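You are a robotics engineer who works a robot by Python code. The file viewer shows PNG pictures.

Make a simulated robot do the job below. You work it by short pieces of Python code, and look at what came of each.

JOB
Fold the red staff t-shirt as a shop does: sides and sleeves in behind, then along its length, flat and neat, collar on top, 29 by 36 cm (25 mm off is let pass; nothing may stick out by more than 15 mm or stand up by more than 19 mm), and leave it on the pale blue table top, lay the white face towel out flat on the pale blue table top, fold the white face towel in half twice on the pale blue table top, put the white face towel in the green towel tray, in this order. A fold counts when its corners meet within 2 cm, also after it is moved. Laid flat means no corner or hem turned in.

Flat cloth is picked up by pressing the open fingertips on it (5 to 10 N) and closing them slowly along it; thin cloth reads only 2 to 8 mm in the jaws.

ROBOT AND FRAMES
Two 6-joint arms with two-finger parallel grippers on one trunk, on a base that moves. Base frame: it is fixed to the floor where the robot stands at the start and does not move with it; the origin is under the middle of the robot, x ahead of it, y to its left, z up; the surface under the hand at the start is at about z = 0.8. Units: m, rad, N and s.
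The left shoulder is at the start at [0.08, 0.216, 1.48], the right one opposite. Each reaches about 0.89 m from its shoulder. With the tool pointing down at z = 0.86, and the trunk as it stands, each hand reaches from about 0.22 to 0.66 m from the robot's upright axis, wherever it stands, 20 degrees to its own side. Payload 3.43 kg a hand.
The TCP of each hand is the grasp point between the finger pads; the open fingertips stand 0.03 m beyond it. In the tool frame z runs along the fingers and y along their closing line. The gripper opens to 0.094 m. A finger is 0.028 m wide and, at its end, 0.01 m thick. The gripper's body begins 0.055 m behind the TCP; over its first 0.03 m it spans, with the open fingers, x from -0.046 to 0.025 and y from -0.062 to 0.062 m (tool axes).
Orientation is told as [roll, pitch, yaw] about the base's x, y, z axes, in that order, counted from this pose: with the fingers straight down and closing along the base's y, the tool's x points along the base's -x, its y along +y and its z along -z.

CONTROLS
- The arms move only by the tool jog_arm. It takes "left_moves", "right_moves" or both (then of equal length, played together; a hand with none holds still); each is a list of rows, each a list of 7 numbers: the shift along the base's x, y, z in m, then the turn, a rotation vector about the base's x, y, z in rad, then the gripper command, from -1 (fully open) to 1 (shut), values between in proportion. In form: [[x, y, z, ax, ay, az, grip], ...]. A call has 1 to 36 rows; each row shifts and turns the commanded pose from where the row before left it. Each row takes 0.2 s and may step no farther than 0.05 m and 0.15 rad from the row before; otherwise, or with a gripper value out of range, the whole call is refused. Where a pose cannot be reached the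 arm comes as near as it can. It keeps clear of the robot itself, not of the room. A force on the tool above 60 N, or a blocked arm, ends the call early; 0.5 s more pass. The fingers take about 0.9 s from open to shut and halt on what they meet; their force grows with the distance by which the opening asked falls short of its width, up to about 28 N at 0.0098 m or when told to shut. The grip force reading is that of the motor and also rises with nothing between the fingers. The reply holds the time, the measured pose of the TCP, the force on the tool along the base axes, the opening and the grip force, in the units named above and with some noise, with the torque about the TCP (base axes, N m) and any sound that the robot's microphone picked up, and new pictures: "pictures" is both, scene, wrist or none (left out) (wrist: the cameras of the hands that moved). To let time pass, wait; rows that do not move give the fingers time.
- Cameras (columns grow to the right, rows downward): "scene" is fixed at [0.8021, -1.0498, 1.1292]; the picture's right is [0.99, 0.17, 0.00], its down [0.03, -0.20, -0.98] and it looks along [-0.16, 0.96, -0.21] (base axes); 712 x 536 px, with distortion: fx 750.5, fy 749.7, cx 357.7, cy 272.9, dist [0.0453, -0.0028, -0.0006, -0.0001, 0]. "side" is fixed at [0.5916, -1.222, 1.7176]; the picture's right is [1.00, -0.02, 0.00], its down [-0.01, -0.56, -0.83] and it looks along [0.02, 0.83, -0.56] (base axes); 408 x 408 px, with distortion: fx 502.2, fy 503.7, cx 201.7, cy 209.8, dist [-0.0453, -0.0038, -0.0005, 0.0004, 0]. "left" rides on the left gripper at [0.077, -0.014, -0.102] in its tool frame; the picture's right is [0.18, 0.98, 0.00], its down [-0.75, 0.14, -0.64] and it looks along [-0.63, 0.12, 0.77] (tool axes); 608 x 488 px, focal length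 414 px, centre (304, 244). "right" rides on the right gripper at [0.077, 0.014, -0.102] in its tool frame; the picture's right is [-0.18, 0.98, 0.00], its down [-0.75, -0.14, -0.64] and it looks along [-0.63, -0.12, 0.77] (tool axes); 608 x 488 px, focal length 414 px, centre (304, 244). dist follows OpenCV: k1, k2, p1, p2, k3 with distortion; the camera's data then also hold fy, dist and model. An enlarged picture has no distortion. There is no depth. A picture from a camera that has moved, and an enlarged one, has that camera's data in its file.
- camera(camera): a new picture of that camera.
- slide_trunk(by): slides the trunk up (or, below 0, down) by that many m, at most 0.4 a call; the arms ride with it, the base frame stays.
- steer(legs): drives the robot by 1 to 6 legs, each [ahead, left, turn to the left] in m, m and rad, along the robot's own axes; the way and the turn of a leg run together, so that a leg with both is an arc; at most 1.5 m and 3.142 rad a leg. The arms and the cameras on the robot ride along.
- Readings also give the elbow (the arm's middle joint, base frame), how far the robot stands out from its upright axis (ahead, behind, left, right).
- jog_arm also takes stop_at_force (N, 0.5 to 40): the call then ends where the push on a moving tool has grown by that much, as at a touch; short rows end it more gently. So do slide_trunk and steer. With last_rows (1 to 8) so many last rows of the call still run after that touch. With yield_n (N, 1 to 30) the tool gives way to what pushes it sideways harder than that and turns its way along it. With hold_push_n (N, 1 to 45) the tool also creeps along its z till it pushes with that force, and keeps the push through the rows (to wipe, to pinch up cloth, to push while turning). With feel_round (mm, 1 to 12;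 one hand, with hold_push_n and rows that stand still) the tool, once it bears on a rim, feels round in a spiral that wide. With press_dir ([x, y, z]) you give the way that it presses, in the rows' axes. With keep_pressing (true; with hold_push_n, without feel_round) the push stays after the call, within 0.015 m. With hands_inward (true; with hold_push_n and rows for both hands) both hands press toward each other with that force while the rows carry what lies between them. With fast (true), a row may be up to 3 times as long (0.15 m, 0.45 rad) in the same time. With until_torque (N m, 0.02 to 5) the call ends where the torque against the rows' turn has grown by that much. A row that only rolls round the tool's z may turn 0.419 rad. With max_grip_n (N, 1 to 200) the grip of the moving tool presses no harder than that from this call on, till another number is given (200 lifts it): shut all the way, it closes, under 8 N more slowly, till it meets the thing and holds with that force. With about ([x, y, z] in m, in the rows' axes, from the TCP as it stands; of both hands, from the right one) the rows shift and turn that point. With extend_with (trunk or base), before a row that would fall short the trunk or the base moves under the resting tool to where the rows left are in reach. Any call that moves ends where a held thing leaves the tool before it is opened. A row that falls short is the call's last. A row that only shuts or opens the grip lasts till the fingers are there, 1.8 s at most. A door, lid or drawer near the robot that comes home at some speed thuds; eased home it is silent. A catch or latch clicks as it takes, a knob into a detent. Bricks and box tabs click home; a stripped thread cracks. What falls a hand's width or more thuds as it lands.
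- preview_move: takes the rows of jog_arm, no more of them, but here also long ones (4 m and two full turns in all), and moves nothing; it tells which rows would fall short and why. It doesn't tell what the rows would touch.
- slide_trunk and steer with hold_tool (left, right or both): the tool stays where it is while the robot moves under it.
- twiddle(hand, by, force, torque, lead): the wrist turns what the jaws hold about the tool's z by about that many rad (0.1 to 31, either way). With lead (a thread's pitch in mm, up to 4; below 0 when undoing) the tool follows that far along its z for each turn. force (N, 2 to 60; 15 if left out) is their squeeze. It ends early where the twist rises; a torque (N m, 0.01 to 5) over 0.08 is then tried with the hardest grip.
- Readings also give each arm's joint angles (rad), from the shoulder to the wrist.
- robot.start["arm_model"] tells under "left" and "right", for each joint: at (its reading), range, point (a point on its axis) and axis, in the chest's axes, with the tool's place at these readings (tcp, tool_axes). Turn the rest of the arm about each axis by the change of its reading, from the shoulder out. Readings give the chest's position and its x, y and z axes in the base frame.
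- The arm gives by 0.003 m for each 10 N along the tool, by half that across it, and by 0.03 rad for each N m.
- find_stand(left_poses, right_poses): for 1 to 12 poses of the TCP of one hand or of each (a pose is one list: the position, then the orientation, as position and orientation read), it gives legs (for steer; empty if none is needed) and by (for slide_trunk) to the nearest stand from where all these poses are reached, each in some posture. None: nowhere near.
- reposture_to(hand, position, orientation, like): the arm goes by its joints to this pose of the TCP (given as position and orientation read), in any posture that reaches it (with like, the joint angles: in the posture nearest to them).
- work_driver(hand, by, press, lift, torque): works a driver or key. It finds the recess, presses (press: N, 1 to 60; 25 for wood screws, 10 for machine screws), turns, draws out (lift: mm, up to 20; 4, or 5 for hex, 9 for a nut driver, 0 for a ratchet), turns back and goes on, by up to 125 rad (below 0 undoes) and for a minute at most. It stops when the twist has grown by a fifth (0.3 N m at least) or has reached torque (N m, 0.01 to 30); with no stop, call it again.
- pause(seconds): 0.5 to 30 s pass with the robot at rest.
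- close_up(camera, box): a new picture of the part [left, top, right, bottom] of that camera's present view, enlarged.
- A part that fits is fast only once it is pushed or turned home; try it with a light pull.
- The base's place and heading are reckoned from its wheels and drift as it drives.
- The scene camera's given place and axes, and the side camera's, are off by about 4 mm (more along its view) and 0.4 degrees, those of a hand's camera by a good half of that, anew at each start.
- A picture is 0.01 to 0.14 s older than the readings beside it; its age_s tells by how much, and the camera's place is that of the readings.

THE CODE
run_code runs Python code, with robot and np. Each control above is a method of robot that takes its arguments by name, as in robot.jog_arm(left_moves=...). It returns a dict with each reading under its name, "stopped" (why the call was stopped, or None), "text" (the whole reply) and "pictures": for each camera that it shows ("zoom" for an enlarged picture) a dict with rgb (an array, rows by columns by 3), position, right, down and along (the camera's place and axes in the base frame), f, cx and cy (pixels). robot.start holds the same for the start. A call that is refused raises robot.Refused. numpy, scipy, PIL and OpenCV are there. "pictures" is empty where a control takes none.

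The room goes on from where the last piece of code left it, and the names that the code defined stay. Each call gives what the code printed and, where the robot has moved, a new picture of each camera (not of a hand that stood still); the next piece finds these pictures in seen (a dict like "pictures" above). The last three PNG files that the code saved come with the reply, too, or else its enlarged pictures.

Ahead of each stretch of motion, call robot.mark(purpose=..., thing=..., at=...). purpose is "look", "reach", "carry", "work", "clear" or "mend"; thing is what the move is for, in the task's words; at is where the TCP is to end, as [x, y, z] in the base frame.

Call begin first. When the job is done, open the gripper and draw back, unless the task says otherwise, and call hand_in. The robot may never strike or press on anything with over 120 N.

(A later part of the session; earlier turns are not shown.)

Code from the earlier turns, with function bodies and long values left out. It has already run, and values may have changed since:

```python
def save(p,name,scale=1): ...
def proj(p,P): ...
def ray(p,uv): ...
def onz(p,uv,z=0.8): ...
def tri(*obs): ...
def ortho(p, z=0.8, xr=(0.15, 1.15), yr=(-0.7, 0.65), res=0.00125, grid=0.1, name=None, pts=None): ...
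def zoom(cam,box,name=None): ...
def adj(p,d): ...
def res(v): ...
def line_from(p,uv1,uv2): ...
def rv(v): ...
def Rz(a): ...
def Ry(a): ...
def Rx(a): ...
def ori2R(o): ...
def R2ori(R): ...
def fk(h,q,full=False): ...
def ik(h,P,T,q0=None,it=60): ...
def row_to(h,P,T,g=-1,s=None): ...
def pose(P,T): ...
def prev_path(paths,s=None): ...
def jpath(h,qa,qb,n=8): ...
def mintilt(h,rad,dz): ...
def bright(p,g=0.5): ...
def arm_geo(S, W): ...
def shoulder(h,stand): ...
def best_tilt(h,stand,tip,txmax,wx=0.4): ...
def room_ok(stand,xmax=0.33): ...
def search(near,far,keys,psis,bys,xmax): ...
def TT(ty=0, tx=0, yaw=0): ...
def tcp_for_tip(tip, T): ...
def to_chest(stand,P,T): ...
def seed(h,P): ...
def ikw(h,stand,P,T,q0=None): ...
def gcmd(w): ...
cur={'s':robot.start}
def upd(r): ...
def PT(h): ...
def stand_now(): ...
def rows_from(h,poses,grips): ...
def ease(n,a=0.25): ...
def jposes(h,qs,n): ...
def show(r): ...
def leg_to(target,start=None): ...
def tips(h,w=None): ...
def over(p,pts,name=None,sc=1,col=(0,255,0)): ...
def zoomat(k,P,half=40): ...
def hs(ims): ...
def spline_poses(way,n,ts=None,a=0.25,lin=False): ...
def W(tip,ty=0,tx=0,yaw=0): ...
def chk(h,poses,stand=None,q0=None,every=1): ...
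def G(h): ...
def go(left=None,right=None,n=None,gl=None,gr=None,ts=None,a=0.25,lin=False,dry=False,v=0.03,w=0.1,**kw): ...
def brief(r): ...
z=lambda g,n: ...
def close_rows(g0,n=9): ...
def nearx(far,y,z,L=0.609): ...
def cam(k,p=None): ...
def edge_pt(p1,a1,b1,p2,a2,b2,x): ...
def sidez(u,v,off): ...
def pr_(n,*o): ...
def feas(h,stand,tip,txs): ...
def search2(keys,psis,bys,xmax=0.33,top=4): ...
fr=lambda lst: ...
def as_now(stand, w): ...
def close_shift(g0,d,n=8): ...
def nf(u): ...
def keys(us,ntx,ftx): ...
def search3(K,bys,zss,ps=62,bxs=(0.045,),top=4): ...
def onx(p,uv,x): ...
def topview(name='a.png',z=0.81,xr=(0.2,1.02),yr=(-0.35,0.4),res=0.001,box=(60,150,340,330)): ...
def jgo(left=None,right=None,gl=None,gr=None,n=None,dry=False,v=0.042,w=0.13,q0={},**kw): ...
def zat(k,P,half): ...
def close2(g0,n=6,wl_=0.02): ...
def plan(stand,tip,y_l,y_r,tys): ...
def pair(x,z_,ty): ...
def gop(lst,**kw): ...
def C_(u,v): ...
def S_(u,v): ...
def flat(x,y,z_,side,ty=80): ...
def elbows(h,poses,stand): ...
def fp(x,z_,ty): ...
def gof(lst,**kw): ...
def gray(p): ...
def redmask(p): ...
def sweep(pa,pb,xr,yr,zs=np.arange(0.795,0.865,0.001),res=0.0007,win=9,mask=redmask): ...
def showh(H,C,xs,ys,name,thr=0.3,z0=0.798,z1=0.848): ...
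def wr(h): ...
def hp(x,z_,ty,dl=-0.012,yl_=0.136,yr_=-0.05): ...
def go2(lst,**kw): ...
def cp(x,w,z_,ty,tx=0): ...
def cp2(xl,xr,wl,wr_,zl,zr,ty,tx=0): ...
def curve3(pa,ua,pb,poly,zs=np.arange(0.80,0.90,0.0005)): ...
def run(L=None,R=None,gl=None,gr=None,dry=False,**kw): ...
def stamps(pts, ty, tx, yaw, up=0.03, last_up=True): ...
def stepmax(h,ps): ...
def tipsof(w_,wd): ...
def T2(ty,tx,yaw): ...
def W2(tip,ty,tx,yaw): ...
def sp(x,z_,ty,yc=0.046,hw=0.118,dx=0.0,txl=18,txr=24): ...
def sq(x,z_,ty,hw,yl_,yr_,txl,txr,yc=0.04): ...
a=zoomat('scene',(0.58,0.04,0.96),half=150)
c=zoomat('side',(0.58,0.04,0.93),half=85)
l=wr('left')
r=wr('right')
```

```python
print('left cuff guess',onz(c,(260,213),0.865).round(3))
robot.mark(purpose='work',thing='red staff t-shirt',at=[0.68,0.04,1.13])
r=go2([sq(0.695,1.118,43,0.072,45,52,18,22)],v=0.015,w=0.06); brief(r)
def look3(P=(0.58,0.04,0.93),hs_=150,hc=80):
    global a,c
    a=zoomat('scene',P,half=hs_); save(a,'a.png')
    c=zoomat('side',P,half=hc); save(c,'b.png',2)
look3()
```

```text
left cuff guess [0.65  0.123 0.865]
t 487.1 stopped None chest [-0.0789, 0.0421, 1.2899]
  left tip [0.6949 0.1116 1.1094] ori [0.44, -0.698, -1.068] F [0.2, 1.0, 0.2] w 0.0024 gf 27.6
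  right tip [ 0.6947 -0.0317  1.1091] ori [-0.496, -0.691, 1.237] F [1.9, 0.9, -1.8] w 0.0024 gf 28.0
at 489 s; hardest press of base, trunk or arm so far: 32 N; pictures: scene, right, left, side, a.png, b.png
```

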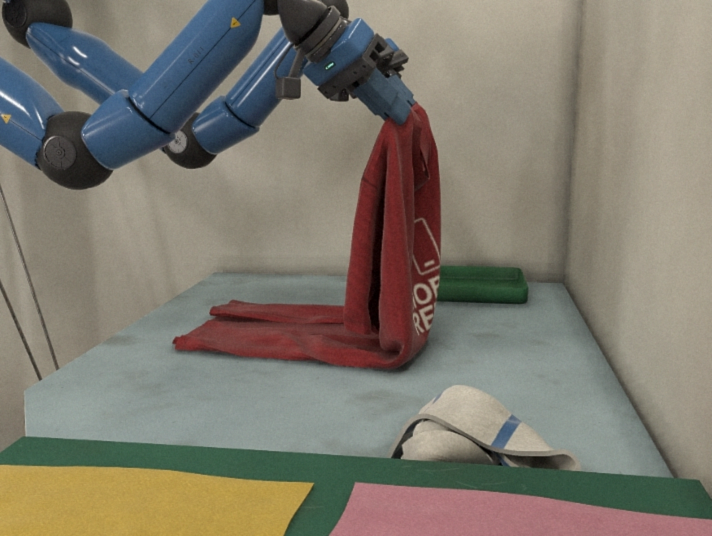

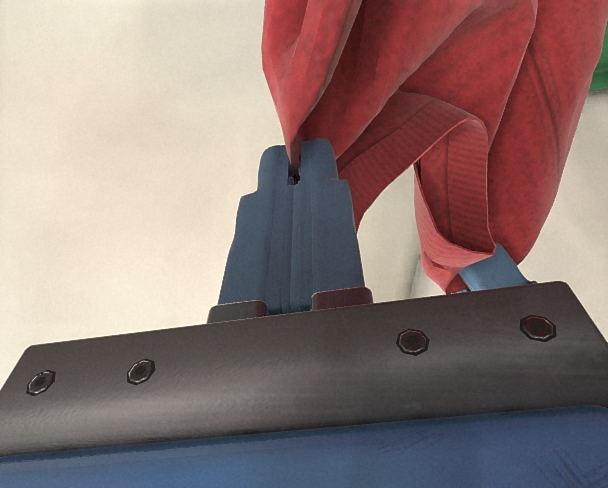

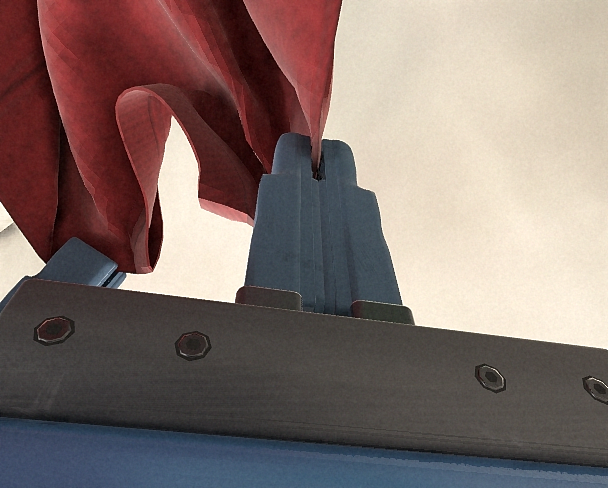

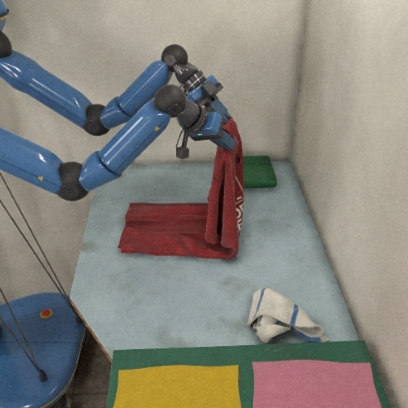

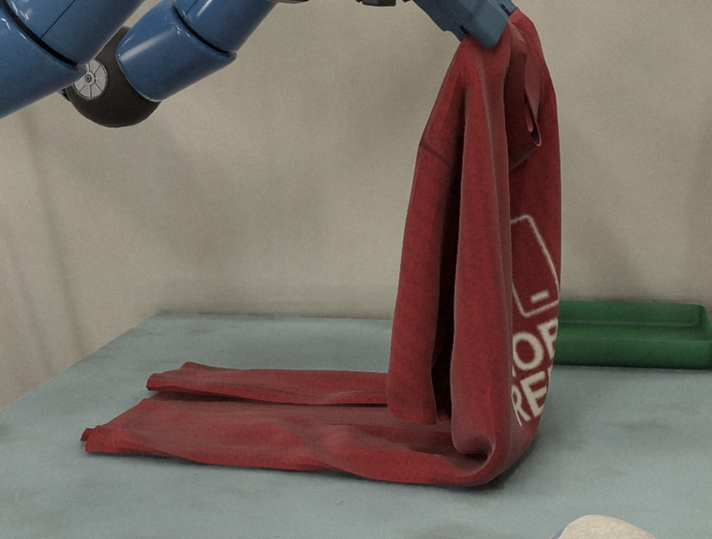

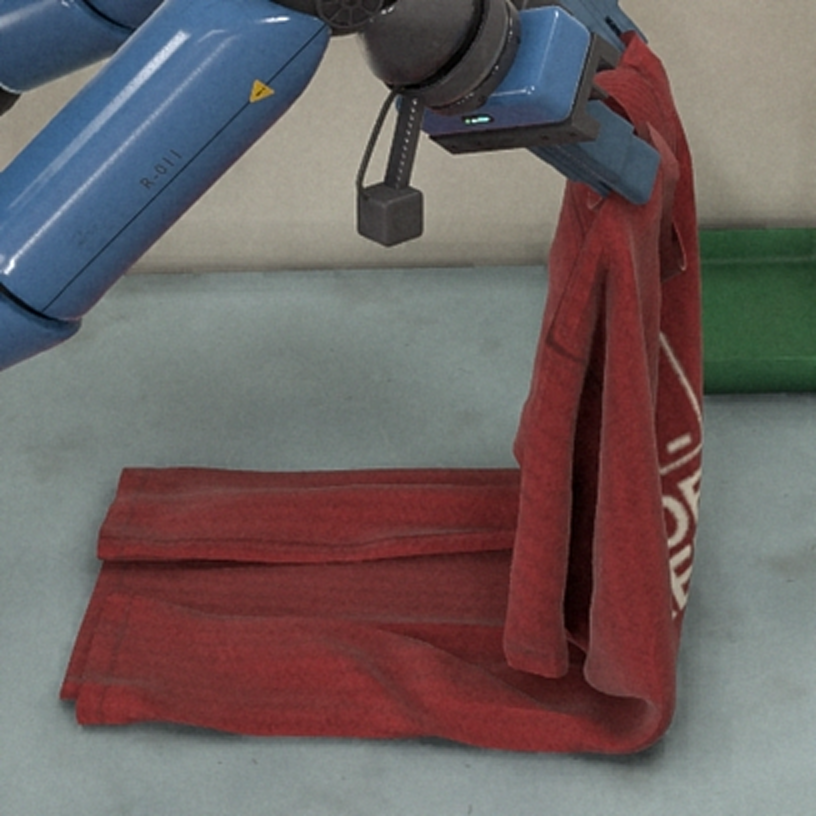

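```python
for nm,ua,uc in [('cuffL',(388,413),(253,331)),('cuffR',(435,423),(281,337)),('shoulder seam',(420,145),(275,171)),('side pleat bottom',(455,449),(294,340)),('fold',(480,485),(320,374))]:
    X,e=tri((a,ua),(c,uc)); print(nm,X.round(3),np.round(e,1))
print(onz(c,(258,228),0.85).round(3))
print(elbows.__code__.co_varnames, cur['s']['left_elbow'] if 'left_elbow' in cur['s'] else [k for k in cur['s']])
```

```text
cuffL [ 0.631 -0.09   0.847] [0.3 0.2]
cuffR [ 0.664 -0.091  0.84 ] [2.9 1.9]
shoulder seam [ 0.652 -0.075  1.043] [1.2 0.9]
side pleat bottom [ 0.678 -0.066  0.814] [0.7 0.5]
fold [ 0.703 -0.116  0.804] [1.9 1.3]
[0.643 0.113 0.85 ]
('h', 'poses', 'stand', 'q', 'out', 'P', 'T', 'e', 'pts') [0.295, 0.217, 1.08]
at 489 s; hardest press of base, trunk or arm so far: 32 N; pictures: none, as the robot has not moved
```

```python
r=go2([sq(0.68,1.092,45,0.070,45,52,18,22,yc=0.050),sq(0.645,1.066,48,0.072,46,52,18,22,yc=0.052),sq(0.60,1.035,52,0.082,50,54,18,22,yc=0.049)],v=0.015,w=0.06); brief(r)
look3()
```

```text
t 492.0 stopped None chest [-0.0788, 0.0421, 1.2899]
  left tip [0.5999 0.131  1.0257] ori [0.681, -0.716, -1.288] F [0.7, -0.2, -0.5] w 0.0024 gf 27.8
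  right tip [ 0.5992 -0.0336  1.0257] ori [-0.724, -0.702, 1.41] F [2.0, 0.2, -1.5] w 0.0024 gf 27.3
at 493 s; hardest press of base, trunk or arm so far: 32 N; pictures: scene, right, left, side, a.png, b.png
```

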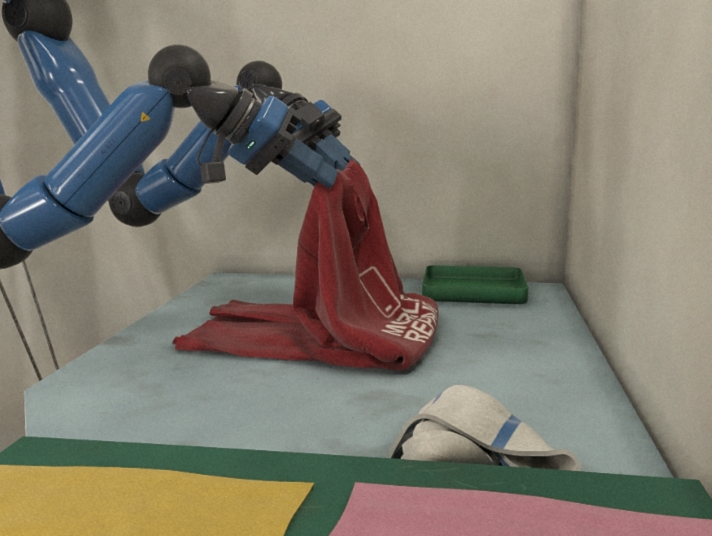

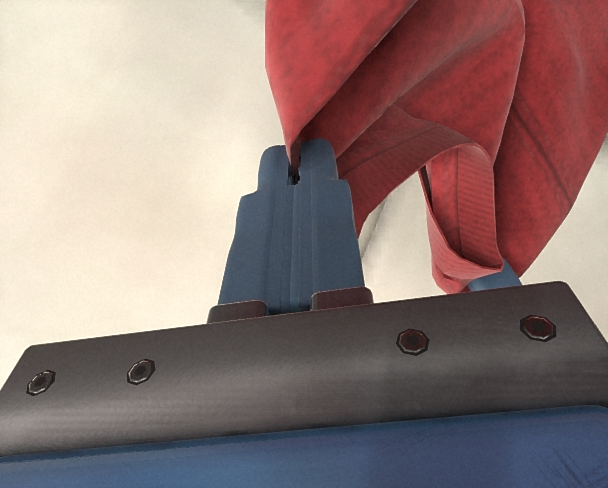

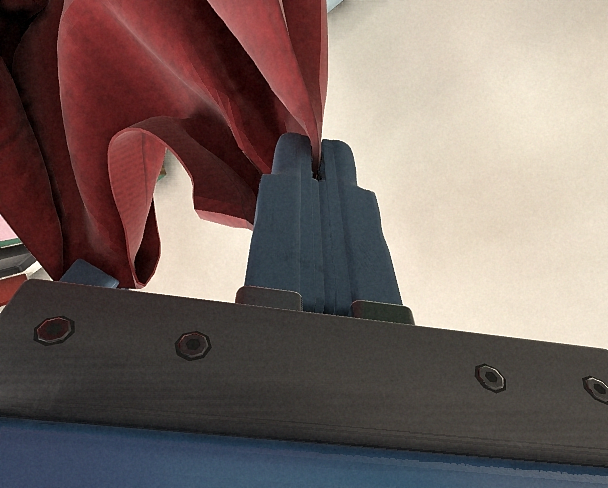

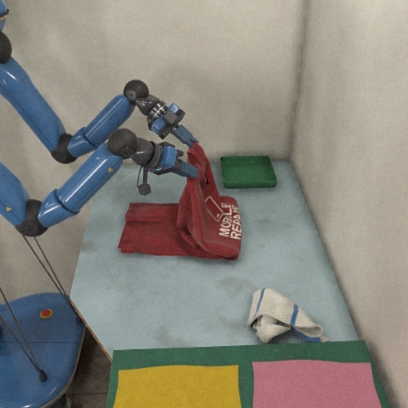

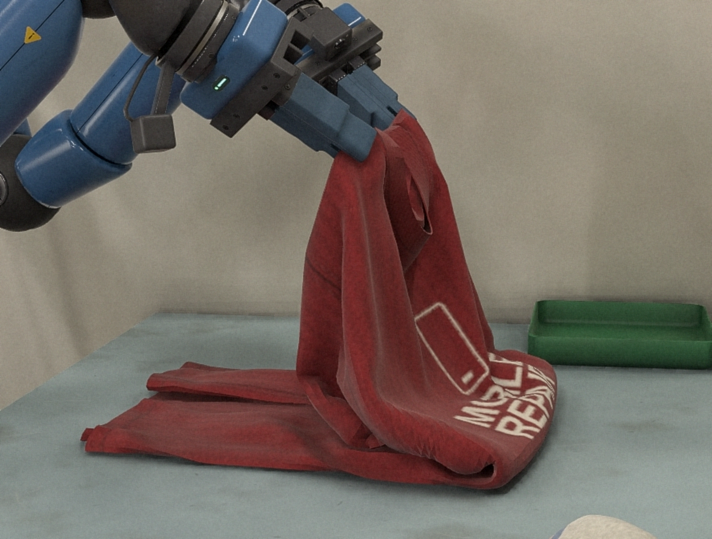

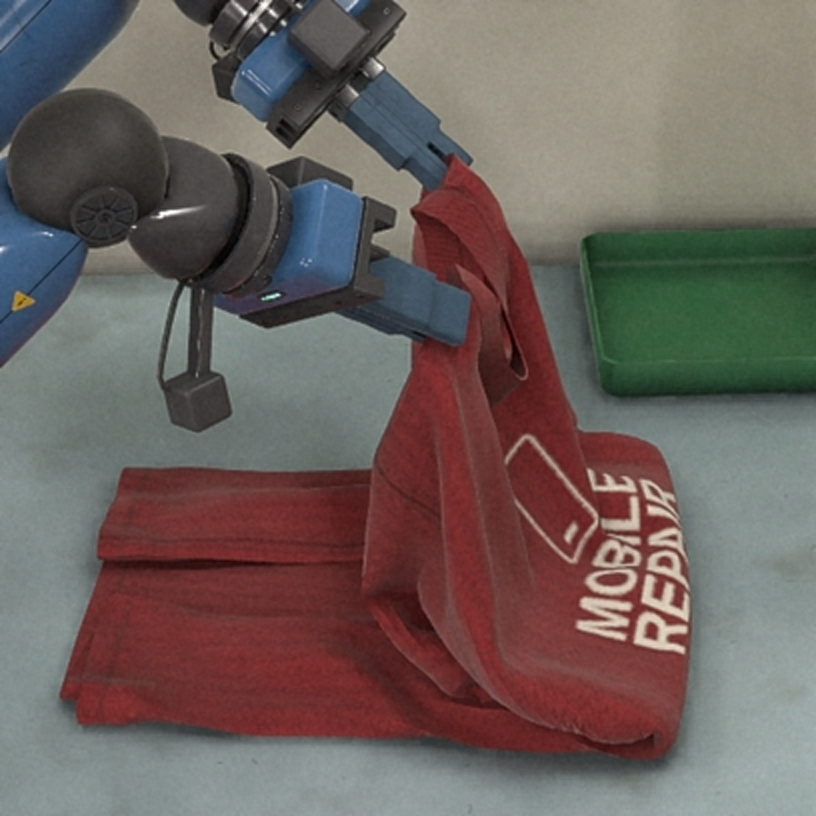

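```python
r=go2([sq(0.55,0.997,55,0.094,54,57,18,22,yc=0.047),sq(0.495,0.955,59,0.106,60,62,18,22,yc=0.044)],v=0.015,w=0.06); brief(r)
look3((0.56,0.04,0.88),120,70)
```

```text
t 495.5 stopped None chest [-0.079, 0.0421, 1.2899]
  left tip [0.4953 0.1502 0.9477] ori [0.934, -0.599, -1.532] F [1.2, 0.4, -0.2] w 0.0024 gf 28.3
  right tip [ 0.495  -0.0609  0.9477] ori [-0.946, -0.613, 1.623] F [0.6, 0.4, -2.2] w 0.0024 gf 28.1
at 496 s; hardest press of base, trunk or arm so far: 32 N; pictures: scene, right, left, side, a.png, b.png
```

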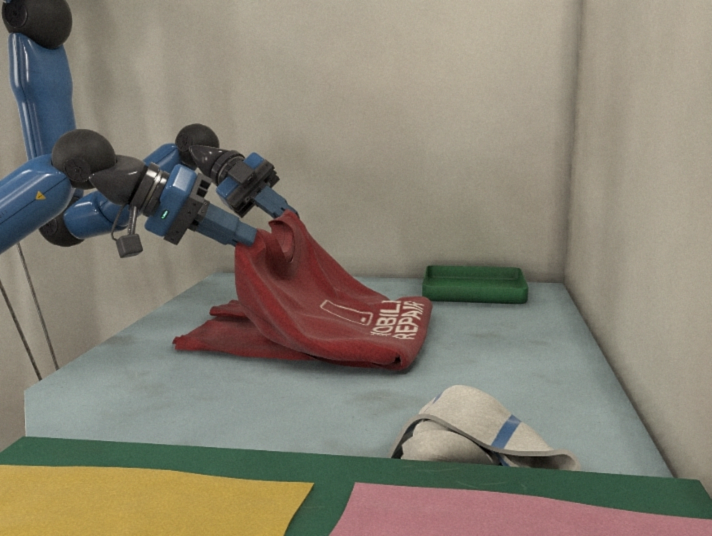

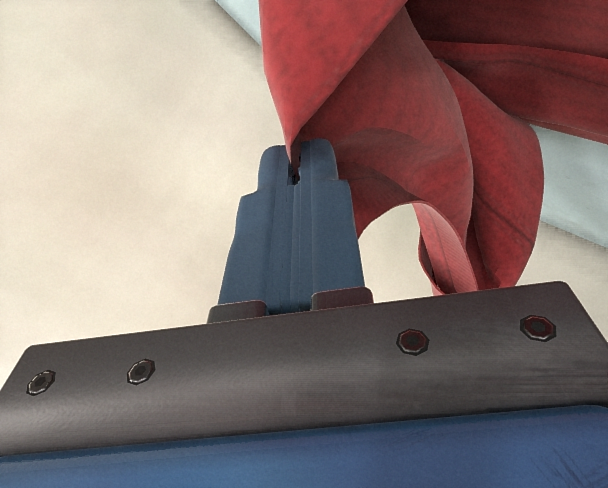

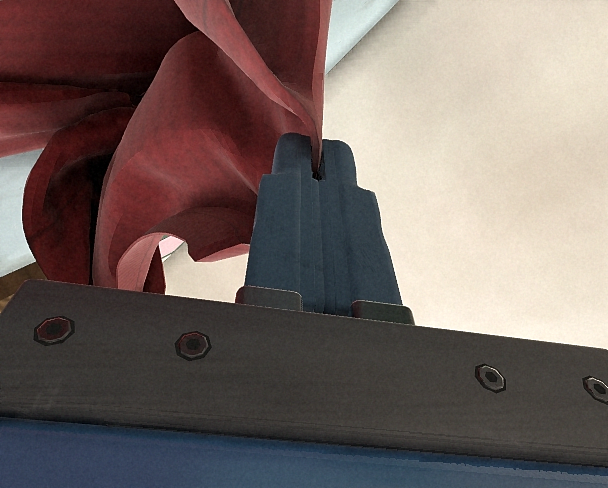

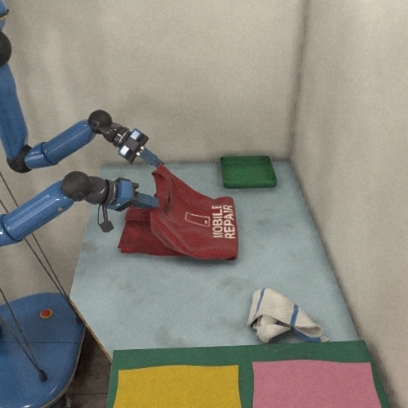

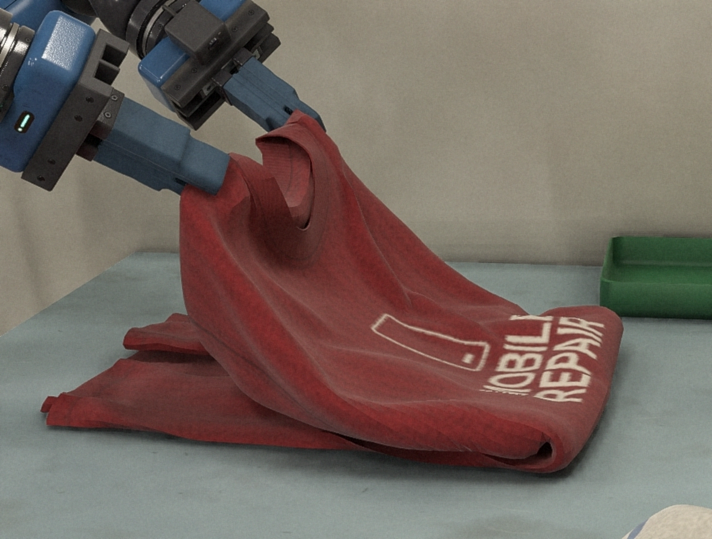

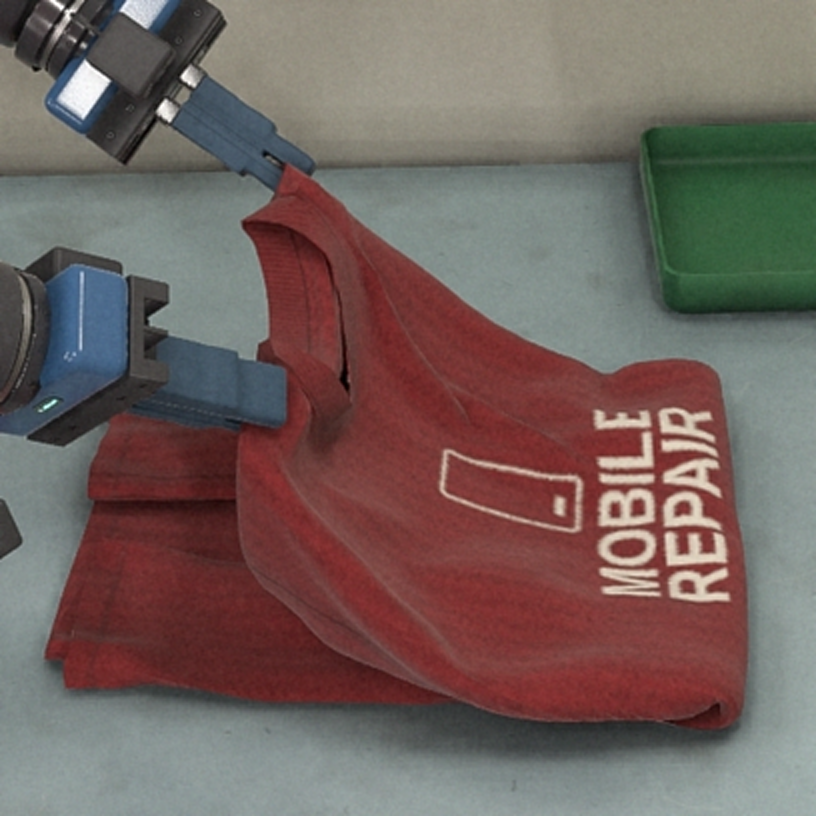

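```python
for nm,ua,uc in [('arm',(205,345),(142,300)),('b',(340,432),(222,351)),('fold',(555,465),(364,363))]:
    X,e=tri((a,ua),(c,uc)); print(nm,X.round(3),np.round(e,1))
r=go2([sq(0.452,0.918,62,0.112,64,64,18,23,yc=0.044),sq(0.415,0.882,65,0.116,68,66,18,24,yc=0.044)],v=0.012,w=0.06); brief(r)
look3((0.54,0.04,0.85),110,65)
p=topview('c.png',z=0.815,xr=(0.28,0.8),yr=(-0.2,0.28),res=0.0007,box=(95,170,275,290))
```

```text
arm [ 0.499 -0.096  0.863] [2.9 1.8]
b [ 0.58  -0.112  0.815] [6.8 4.1]
fold [ 0.713 -0.131  0.811] [0.5 0.3]
t 498.9 stopped None chest [-0.0791, 0.0421, 1.2899]
  left tip [0.4146 0.1596 0.8761] ori [1.098, -0.482, -1.684] F [1.9, -0.4, 0.4] w 0.0024 gf 27.8
  right tip [ 0.4151 -0.072   0.8755] ori [-1.096, -0.553, 1.758] F [2.5, 1.0, -3.5] w 0.0022 gf 28.2
at 500 s; hardest press of base, trunk or arm so far: 32 N; pictures: scene, right, left, side, a.png, b.png, c.png
```

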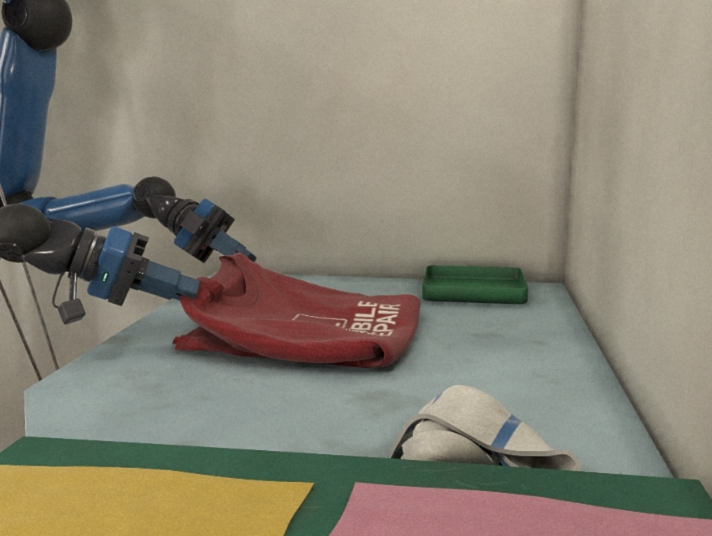

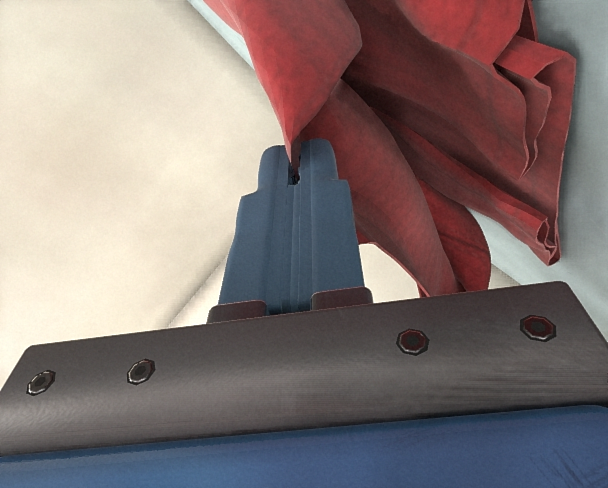

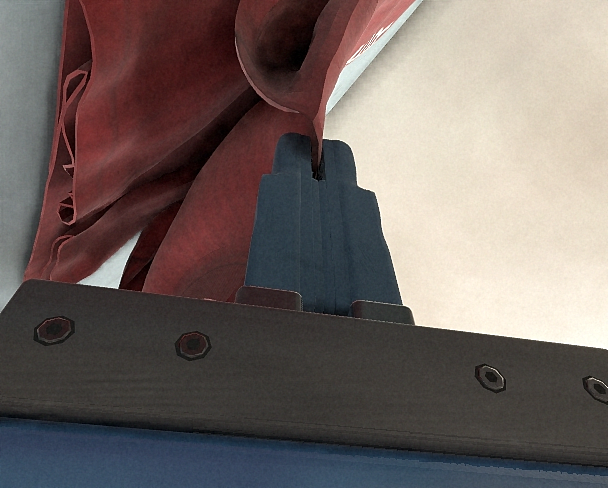

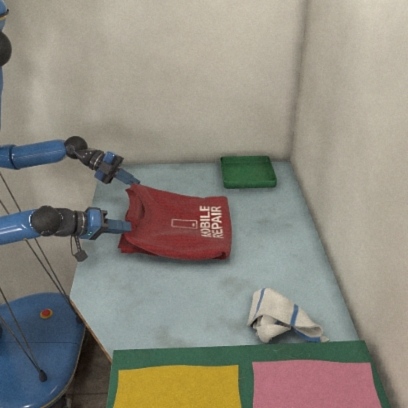

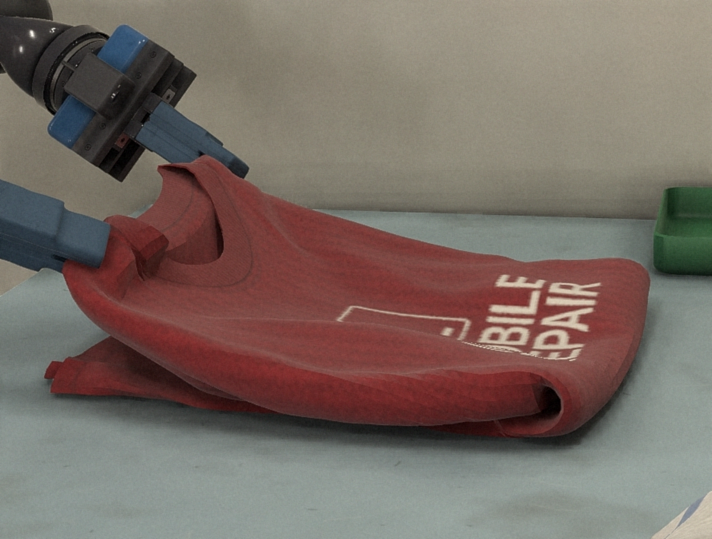

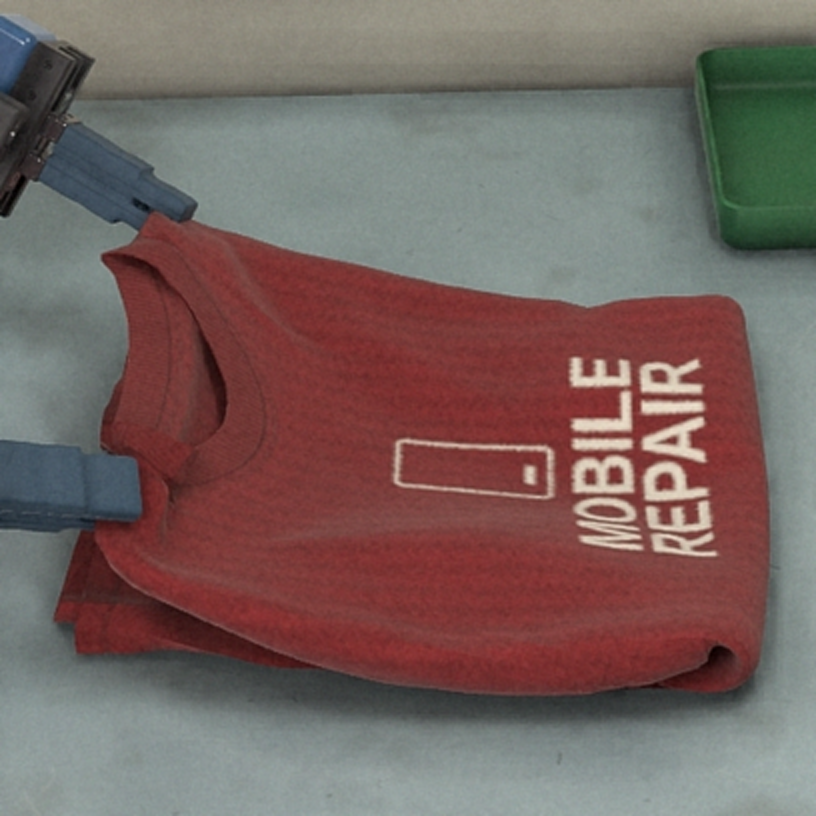

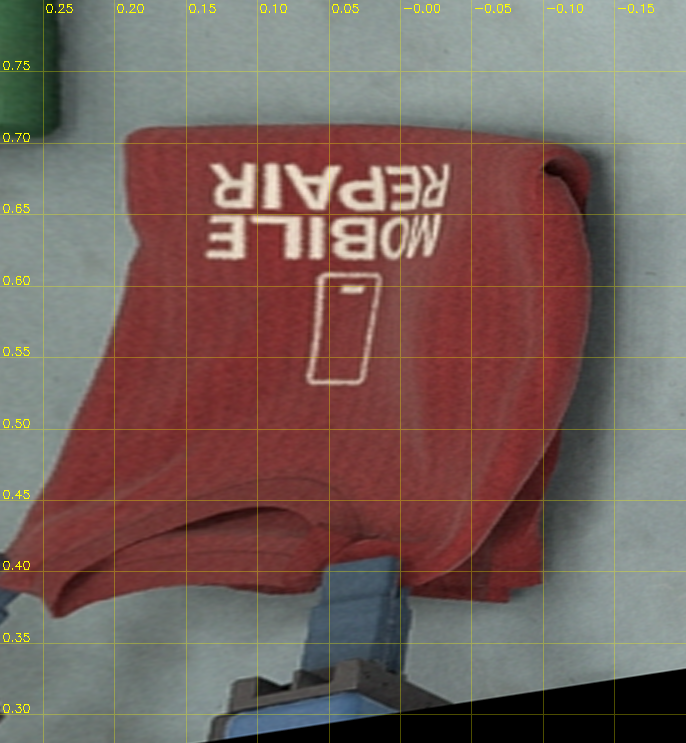

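```python
a=zoomat('scene',(0.58,-0.05,0.83),half=60); save(a,'a.png',1.5)
c=zoomat('side',(0.58,0.03,0.83),half=50); save(c,'b.png',2.5)
```

```text
at 500 s; hardest press of base, trunk or arm so far: 32 N; pictures: a.png, b.png
```

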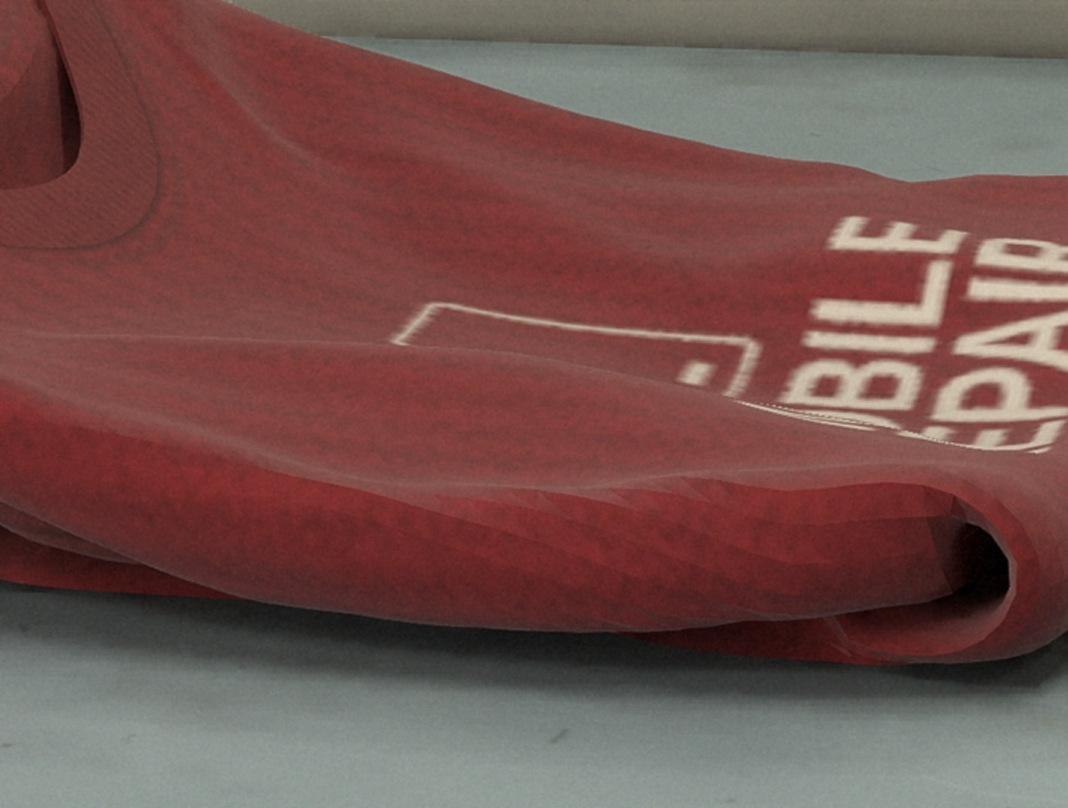

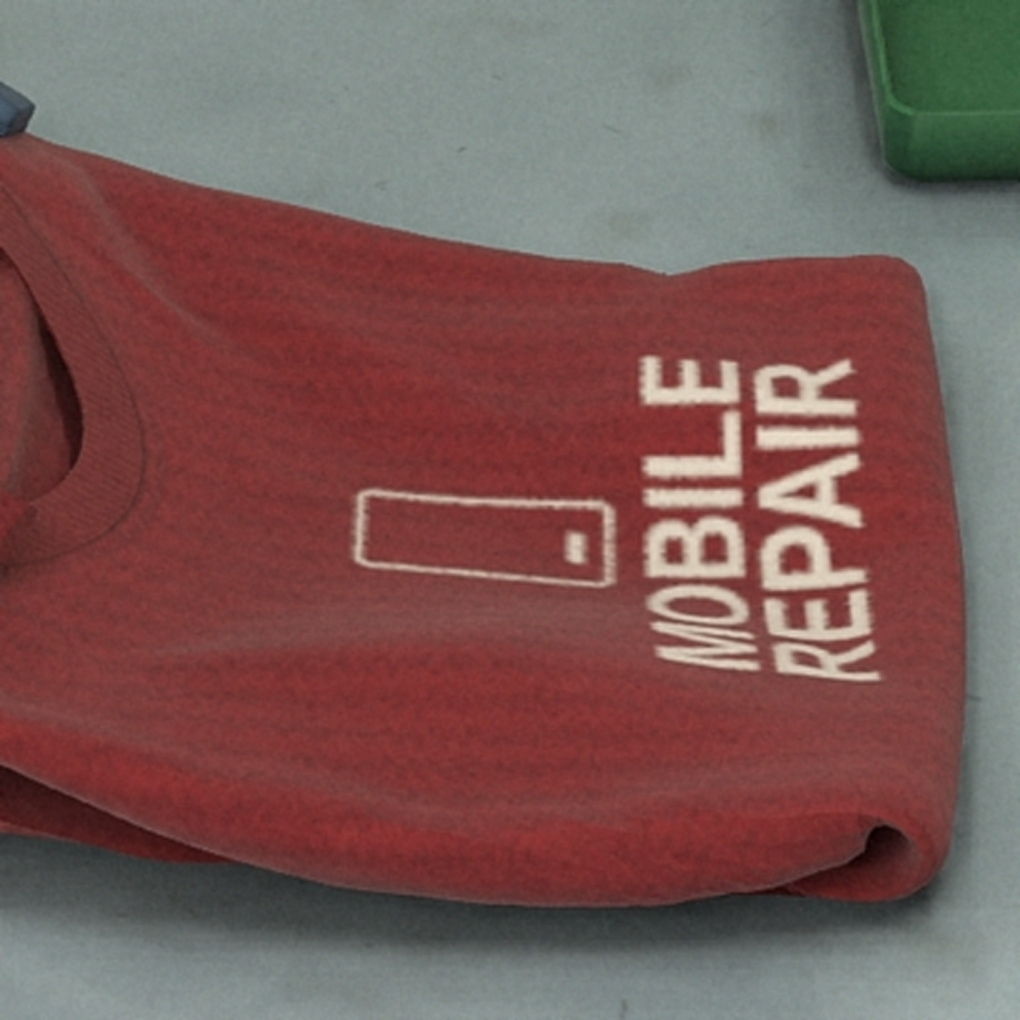

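```python
ua=np.array([(100,790),(250,868),(400,893),(550,906),(700,902),(780,888)])/2.5
poly=np.array([(0,505),(100,552),(200,585),(330,612),(480,630),(600,632),(720,626),(830,615),(940,590)])/1.5
print(curve3(c,ua,a,poly))
for nm,u1,u2 in [('ph1',(435,304),(362,492)),('ph2',(752,340),(612,505)),('E',(848,217),(643,357)),('notch',(912,182),(668,274)),('hole',(985,550),(880,835))]:
    X,e=tri((a,np.array(u1)/1.5),(c,np.array(u2)/2.5)); print(nm,X.round(3),np.round(e,1))
H,C,xs,ys=sweep(a,c,(0.45,0.73),(-0.16,0.21),zs=np.arange(0.80,0.885,0.001),res=0.0005,win=12); showh(H,C,xs,ys,'a.png',z1=0.868)
```

```text
[[ 0.4621 -0.0676  0.805  25.9205]
 [ 0.5074 -0.1184  0.8175  0.5865]
 [ 0.5484 -0.1199  0.809   0.5288]
 [ 0.5897 -0.1252  0.808   0.5607]
 [ 0.6309 -0.1304  0.813   0.6668]
 [ 0.6529 -0.128   0.8155  0.727 ]]
ph1 [0.534 0.05  0.824] [0.4 0.2]
ph2 [0.609 0.046 0.82 ] [2.3 1.1]
E [0.62  0.107 0.834] [0.2 0. ]
notch [0.628 0.158 0.831] [2. 1.]
hole [ 0.682 -0.118  0.826] [5. 2.]
at 500 s; hardest press of base, trunk or arm so far: 32 N; pictures: a.png
```

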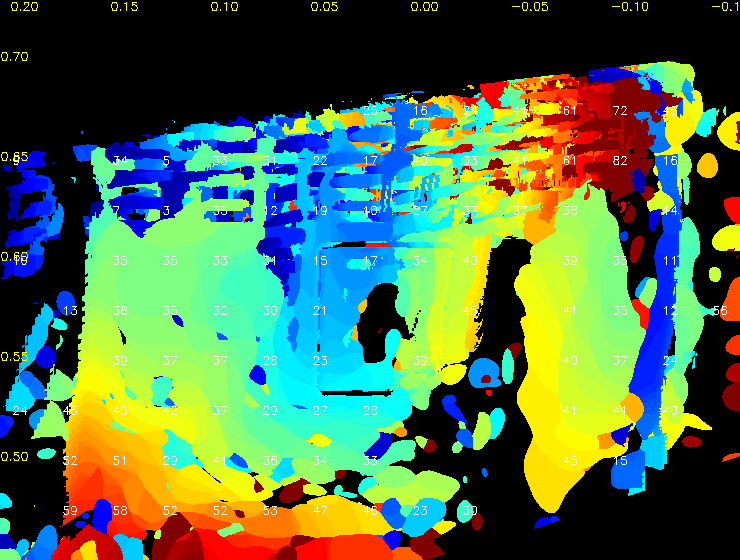

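```python
def LP(x,y,z_,ty,yaw,tx=18): return W2((x,y,z_),ty,-tx,-yaw)
def RP(x,y,z_,ty,yaw,tx=22): return W2((x,y,z_),ty,tx,yaw)
Lw=[LP(0.475,0.156,0.93,60,62),LP(0.545,0.146,0.99,55,54),LP(0.60,0.138,1.035,52,50)]
Rw=[RP(0.50,-0.045,0.96,58,55),RP(0.60,-0.005,1.045,50,35),RP(0.675,0.018,1.105,44,20)]
robot.mark(purpose='mend',thing='red staff t-shirt',at=[0.66,0.02,1.12])
go(left=Lw,right=Rw,v=0.02,w=0.07,dry=True)
```

```text
left err 0.0001 J1 -0.12..-0.11 elbow 1.96..2.21 roll 0.23..0.33 wrist -1.44..-0.69 J7 -1.39..-0.83
right err 0.0001 J1 -0.19..-0.03 elbow 1.57..2.20 roll 0.24..0.57 wrist -1.55..-0.76 J7 -1.57..-0.21
n 28 every row is in reach
at 500 s; hardest press of base, trunk or arm so far: 32 N; pictures: scene, side
```

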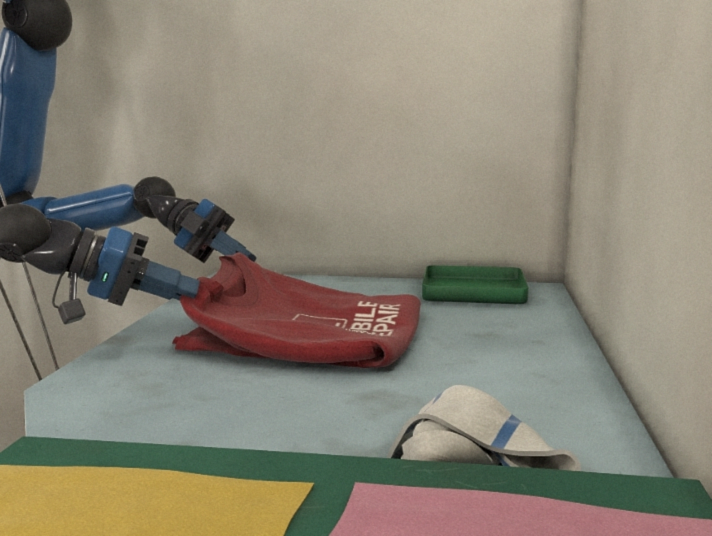

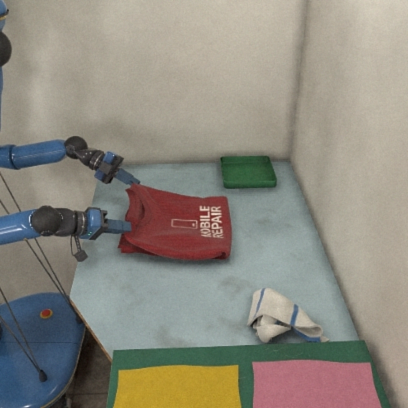

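```python
r=go(left=Lw,right=Rw,v=0.028,w=0.09); brief(r)
look3((0.58,0.04,0.92),145,78)
```

```text
t 504.0 stopped None chest [-0.0788, 0.042, 1.2899]
  left tip [0.6003 0.1379 1.0263] ori [0.702, -0.71, -1.302] F [-0.9, -0.9, -2.0] w 0.0024 gf 28.3
  right tip [0.676  0.0181 1.0944] ori [0.019, -0.846, 0.496] F [0.1, 0.3, -3.7] w 0.0022 gf 28.5
at 506 s; hardest press of base, trunk or arm so far: 32 N; pictures: scene, right, left, side, a.png, b.png
```

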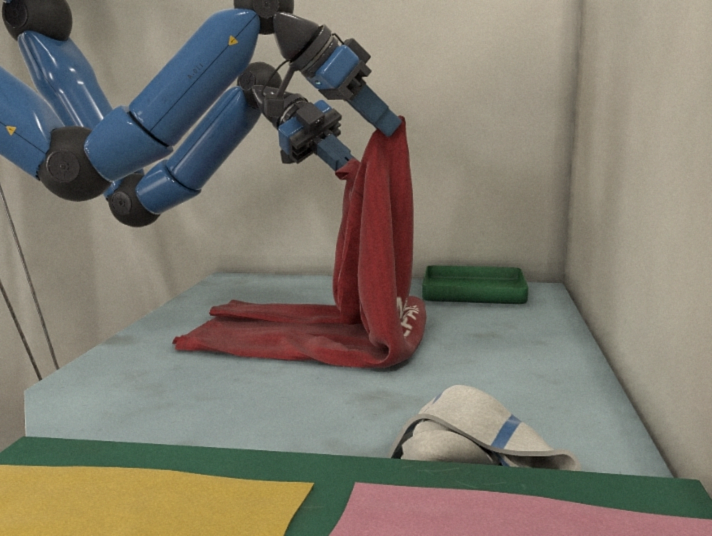

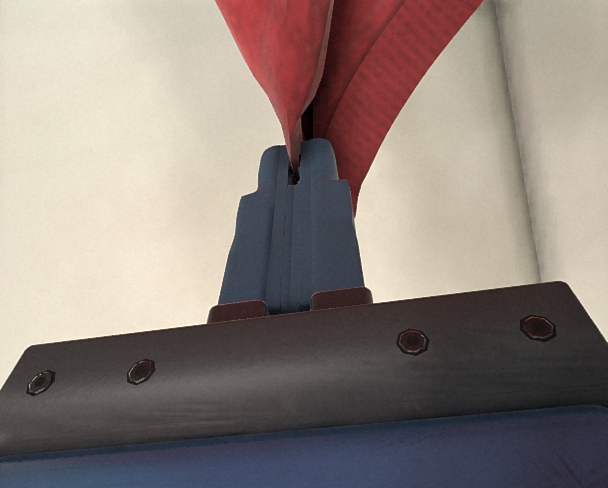

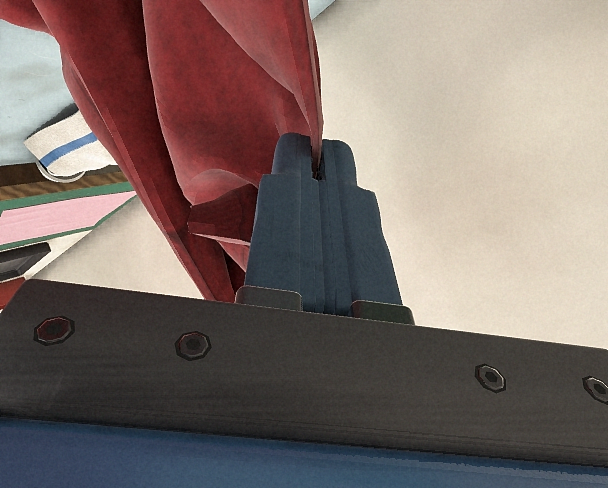

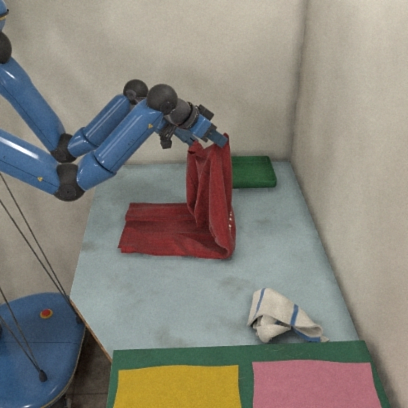

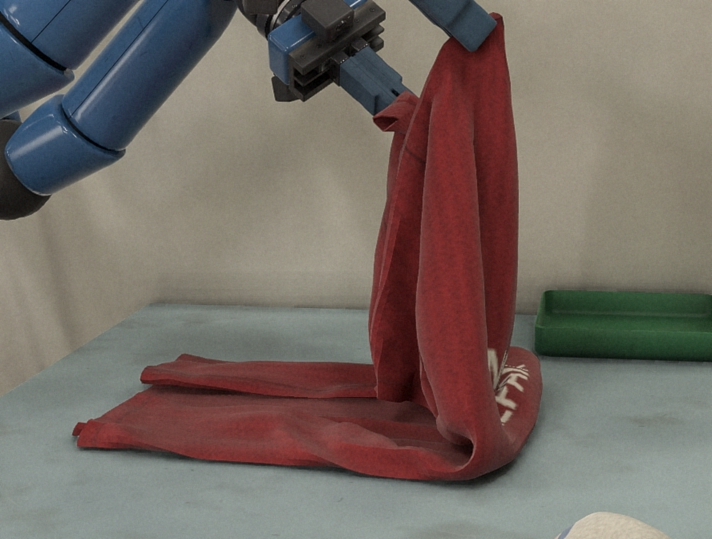

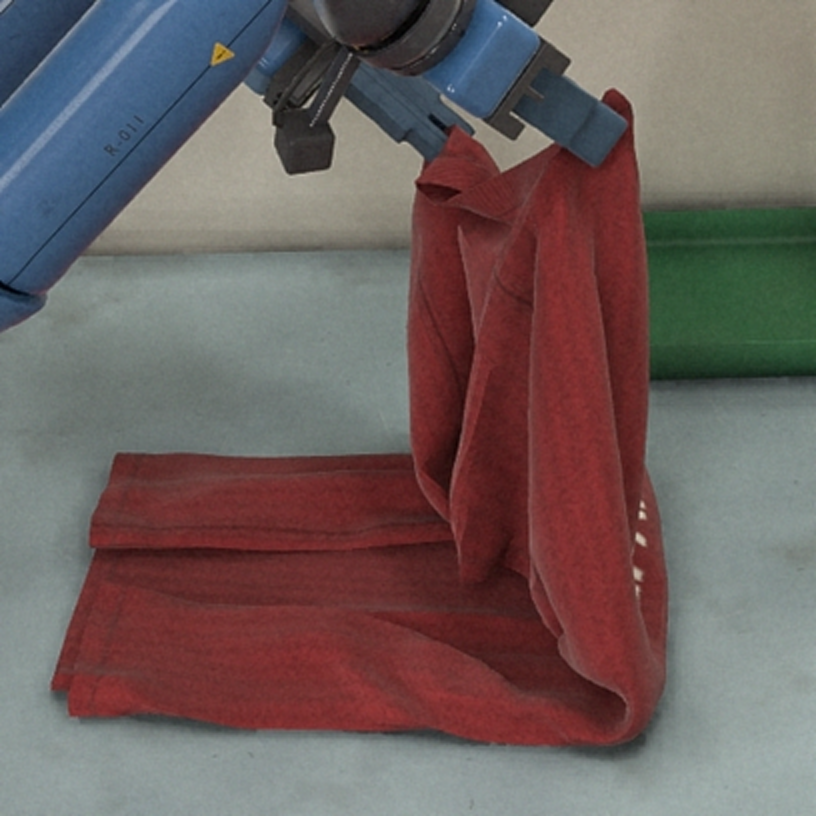

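```python
robot.mark(purpose='work',thing='red staff t-shirt',at=[0.38,0.04,0.86])
Lw=[LP(0.585,0.139,1.022,53,51),LP(0.56,0.142,1.002,54,53),LP(0.525,0.146,0.976,57,57)]
Rw=[RP(0.638,0.010,1.065,47,25),RP(0.588,-0.008,1.023,52,36),RP(0.53,-0.035,0.978,57,50)]
r=go(left=Lw,right=Rw,v=0.018,w=0.07); brief(r)
look3((0.56,0.04,0.89),125,72)
```

```text
t 510.5 stopped None chest [-0.0792, 0.042, 1.2899]
  left tip [0.5249 0.1462 0.9682] ori [0.861, -0.64, -1.466] F [1.9, 0.7, -0.1] w 0.0024 gf 28.0
  right tip [ 0.5291 -0.036   0.9687] ori [-0.789, -0.766, 1.419] F [0.1, 0.2, -1.6] w 0.0022 gf 28.0
at 512 s; hardest press of base, trunk or arm so far: 32 N; pictures: scene, right, left, side, a.png, b.png
```

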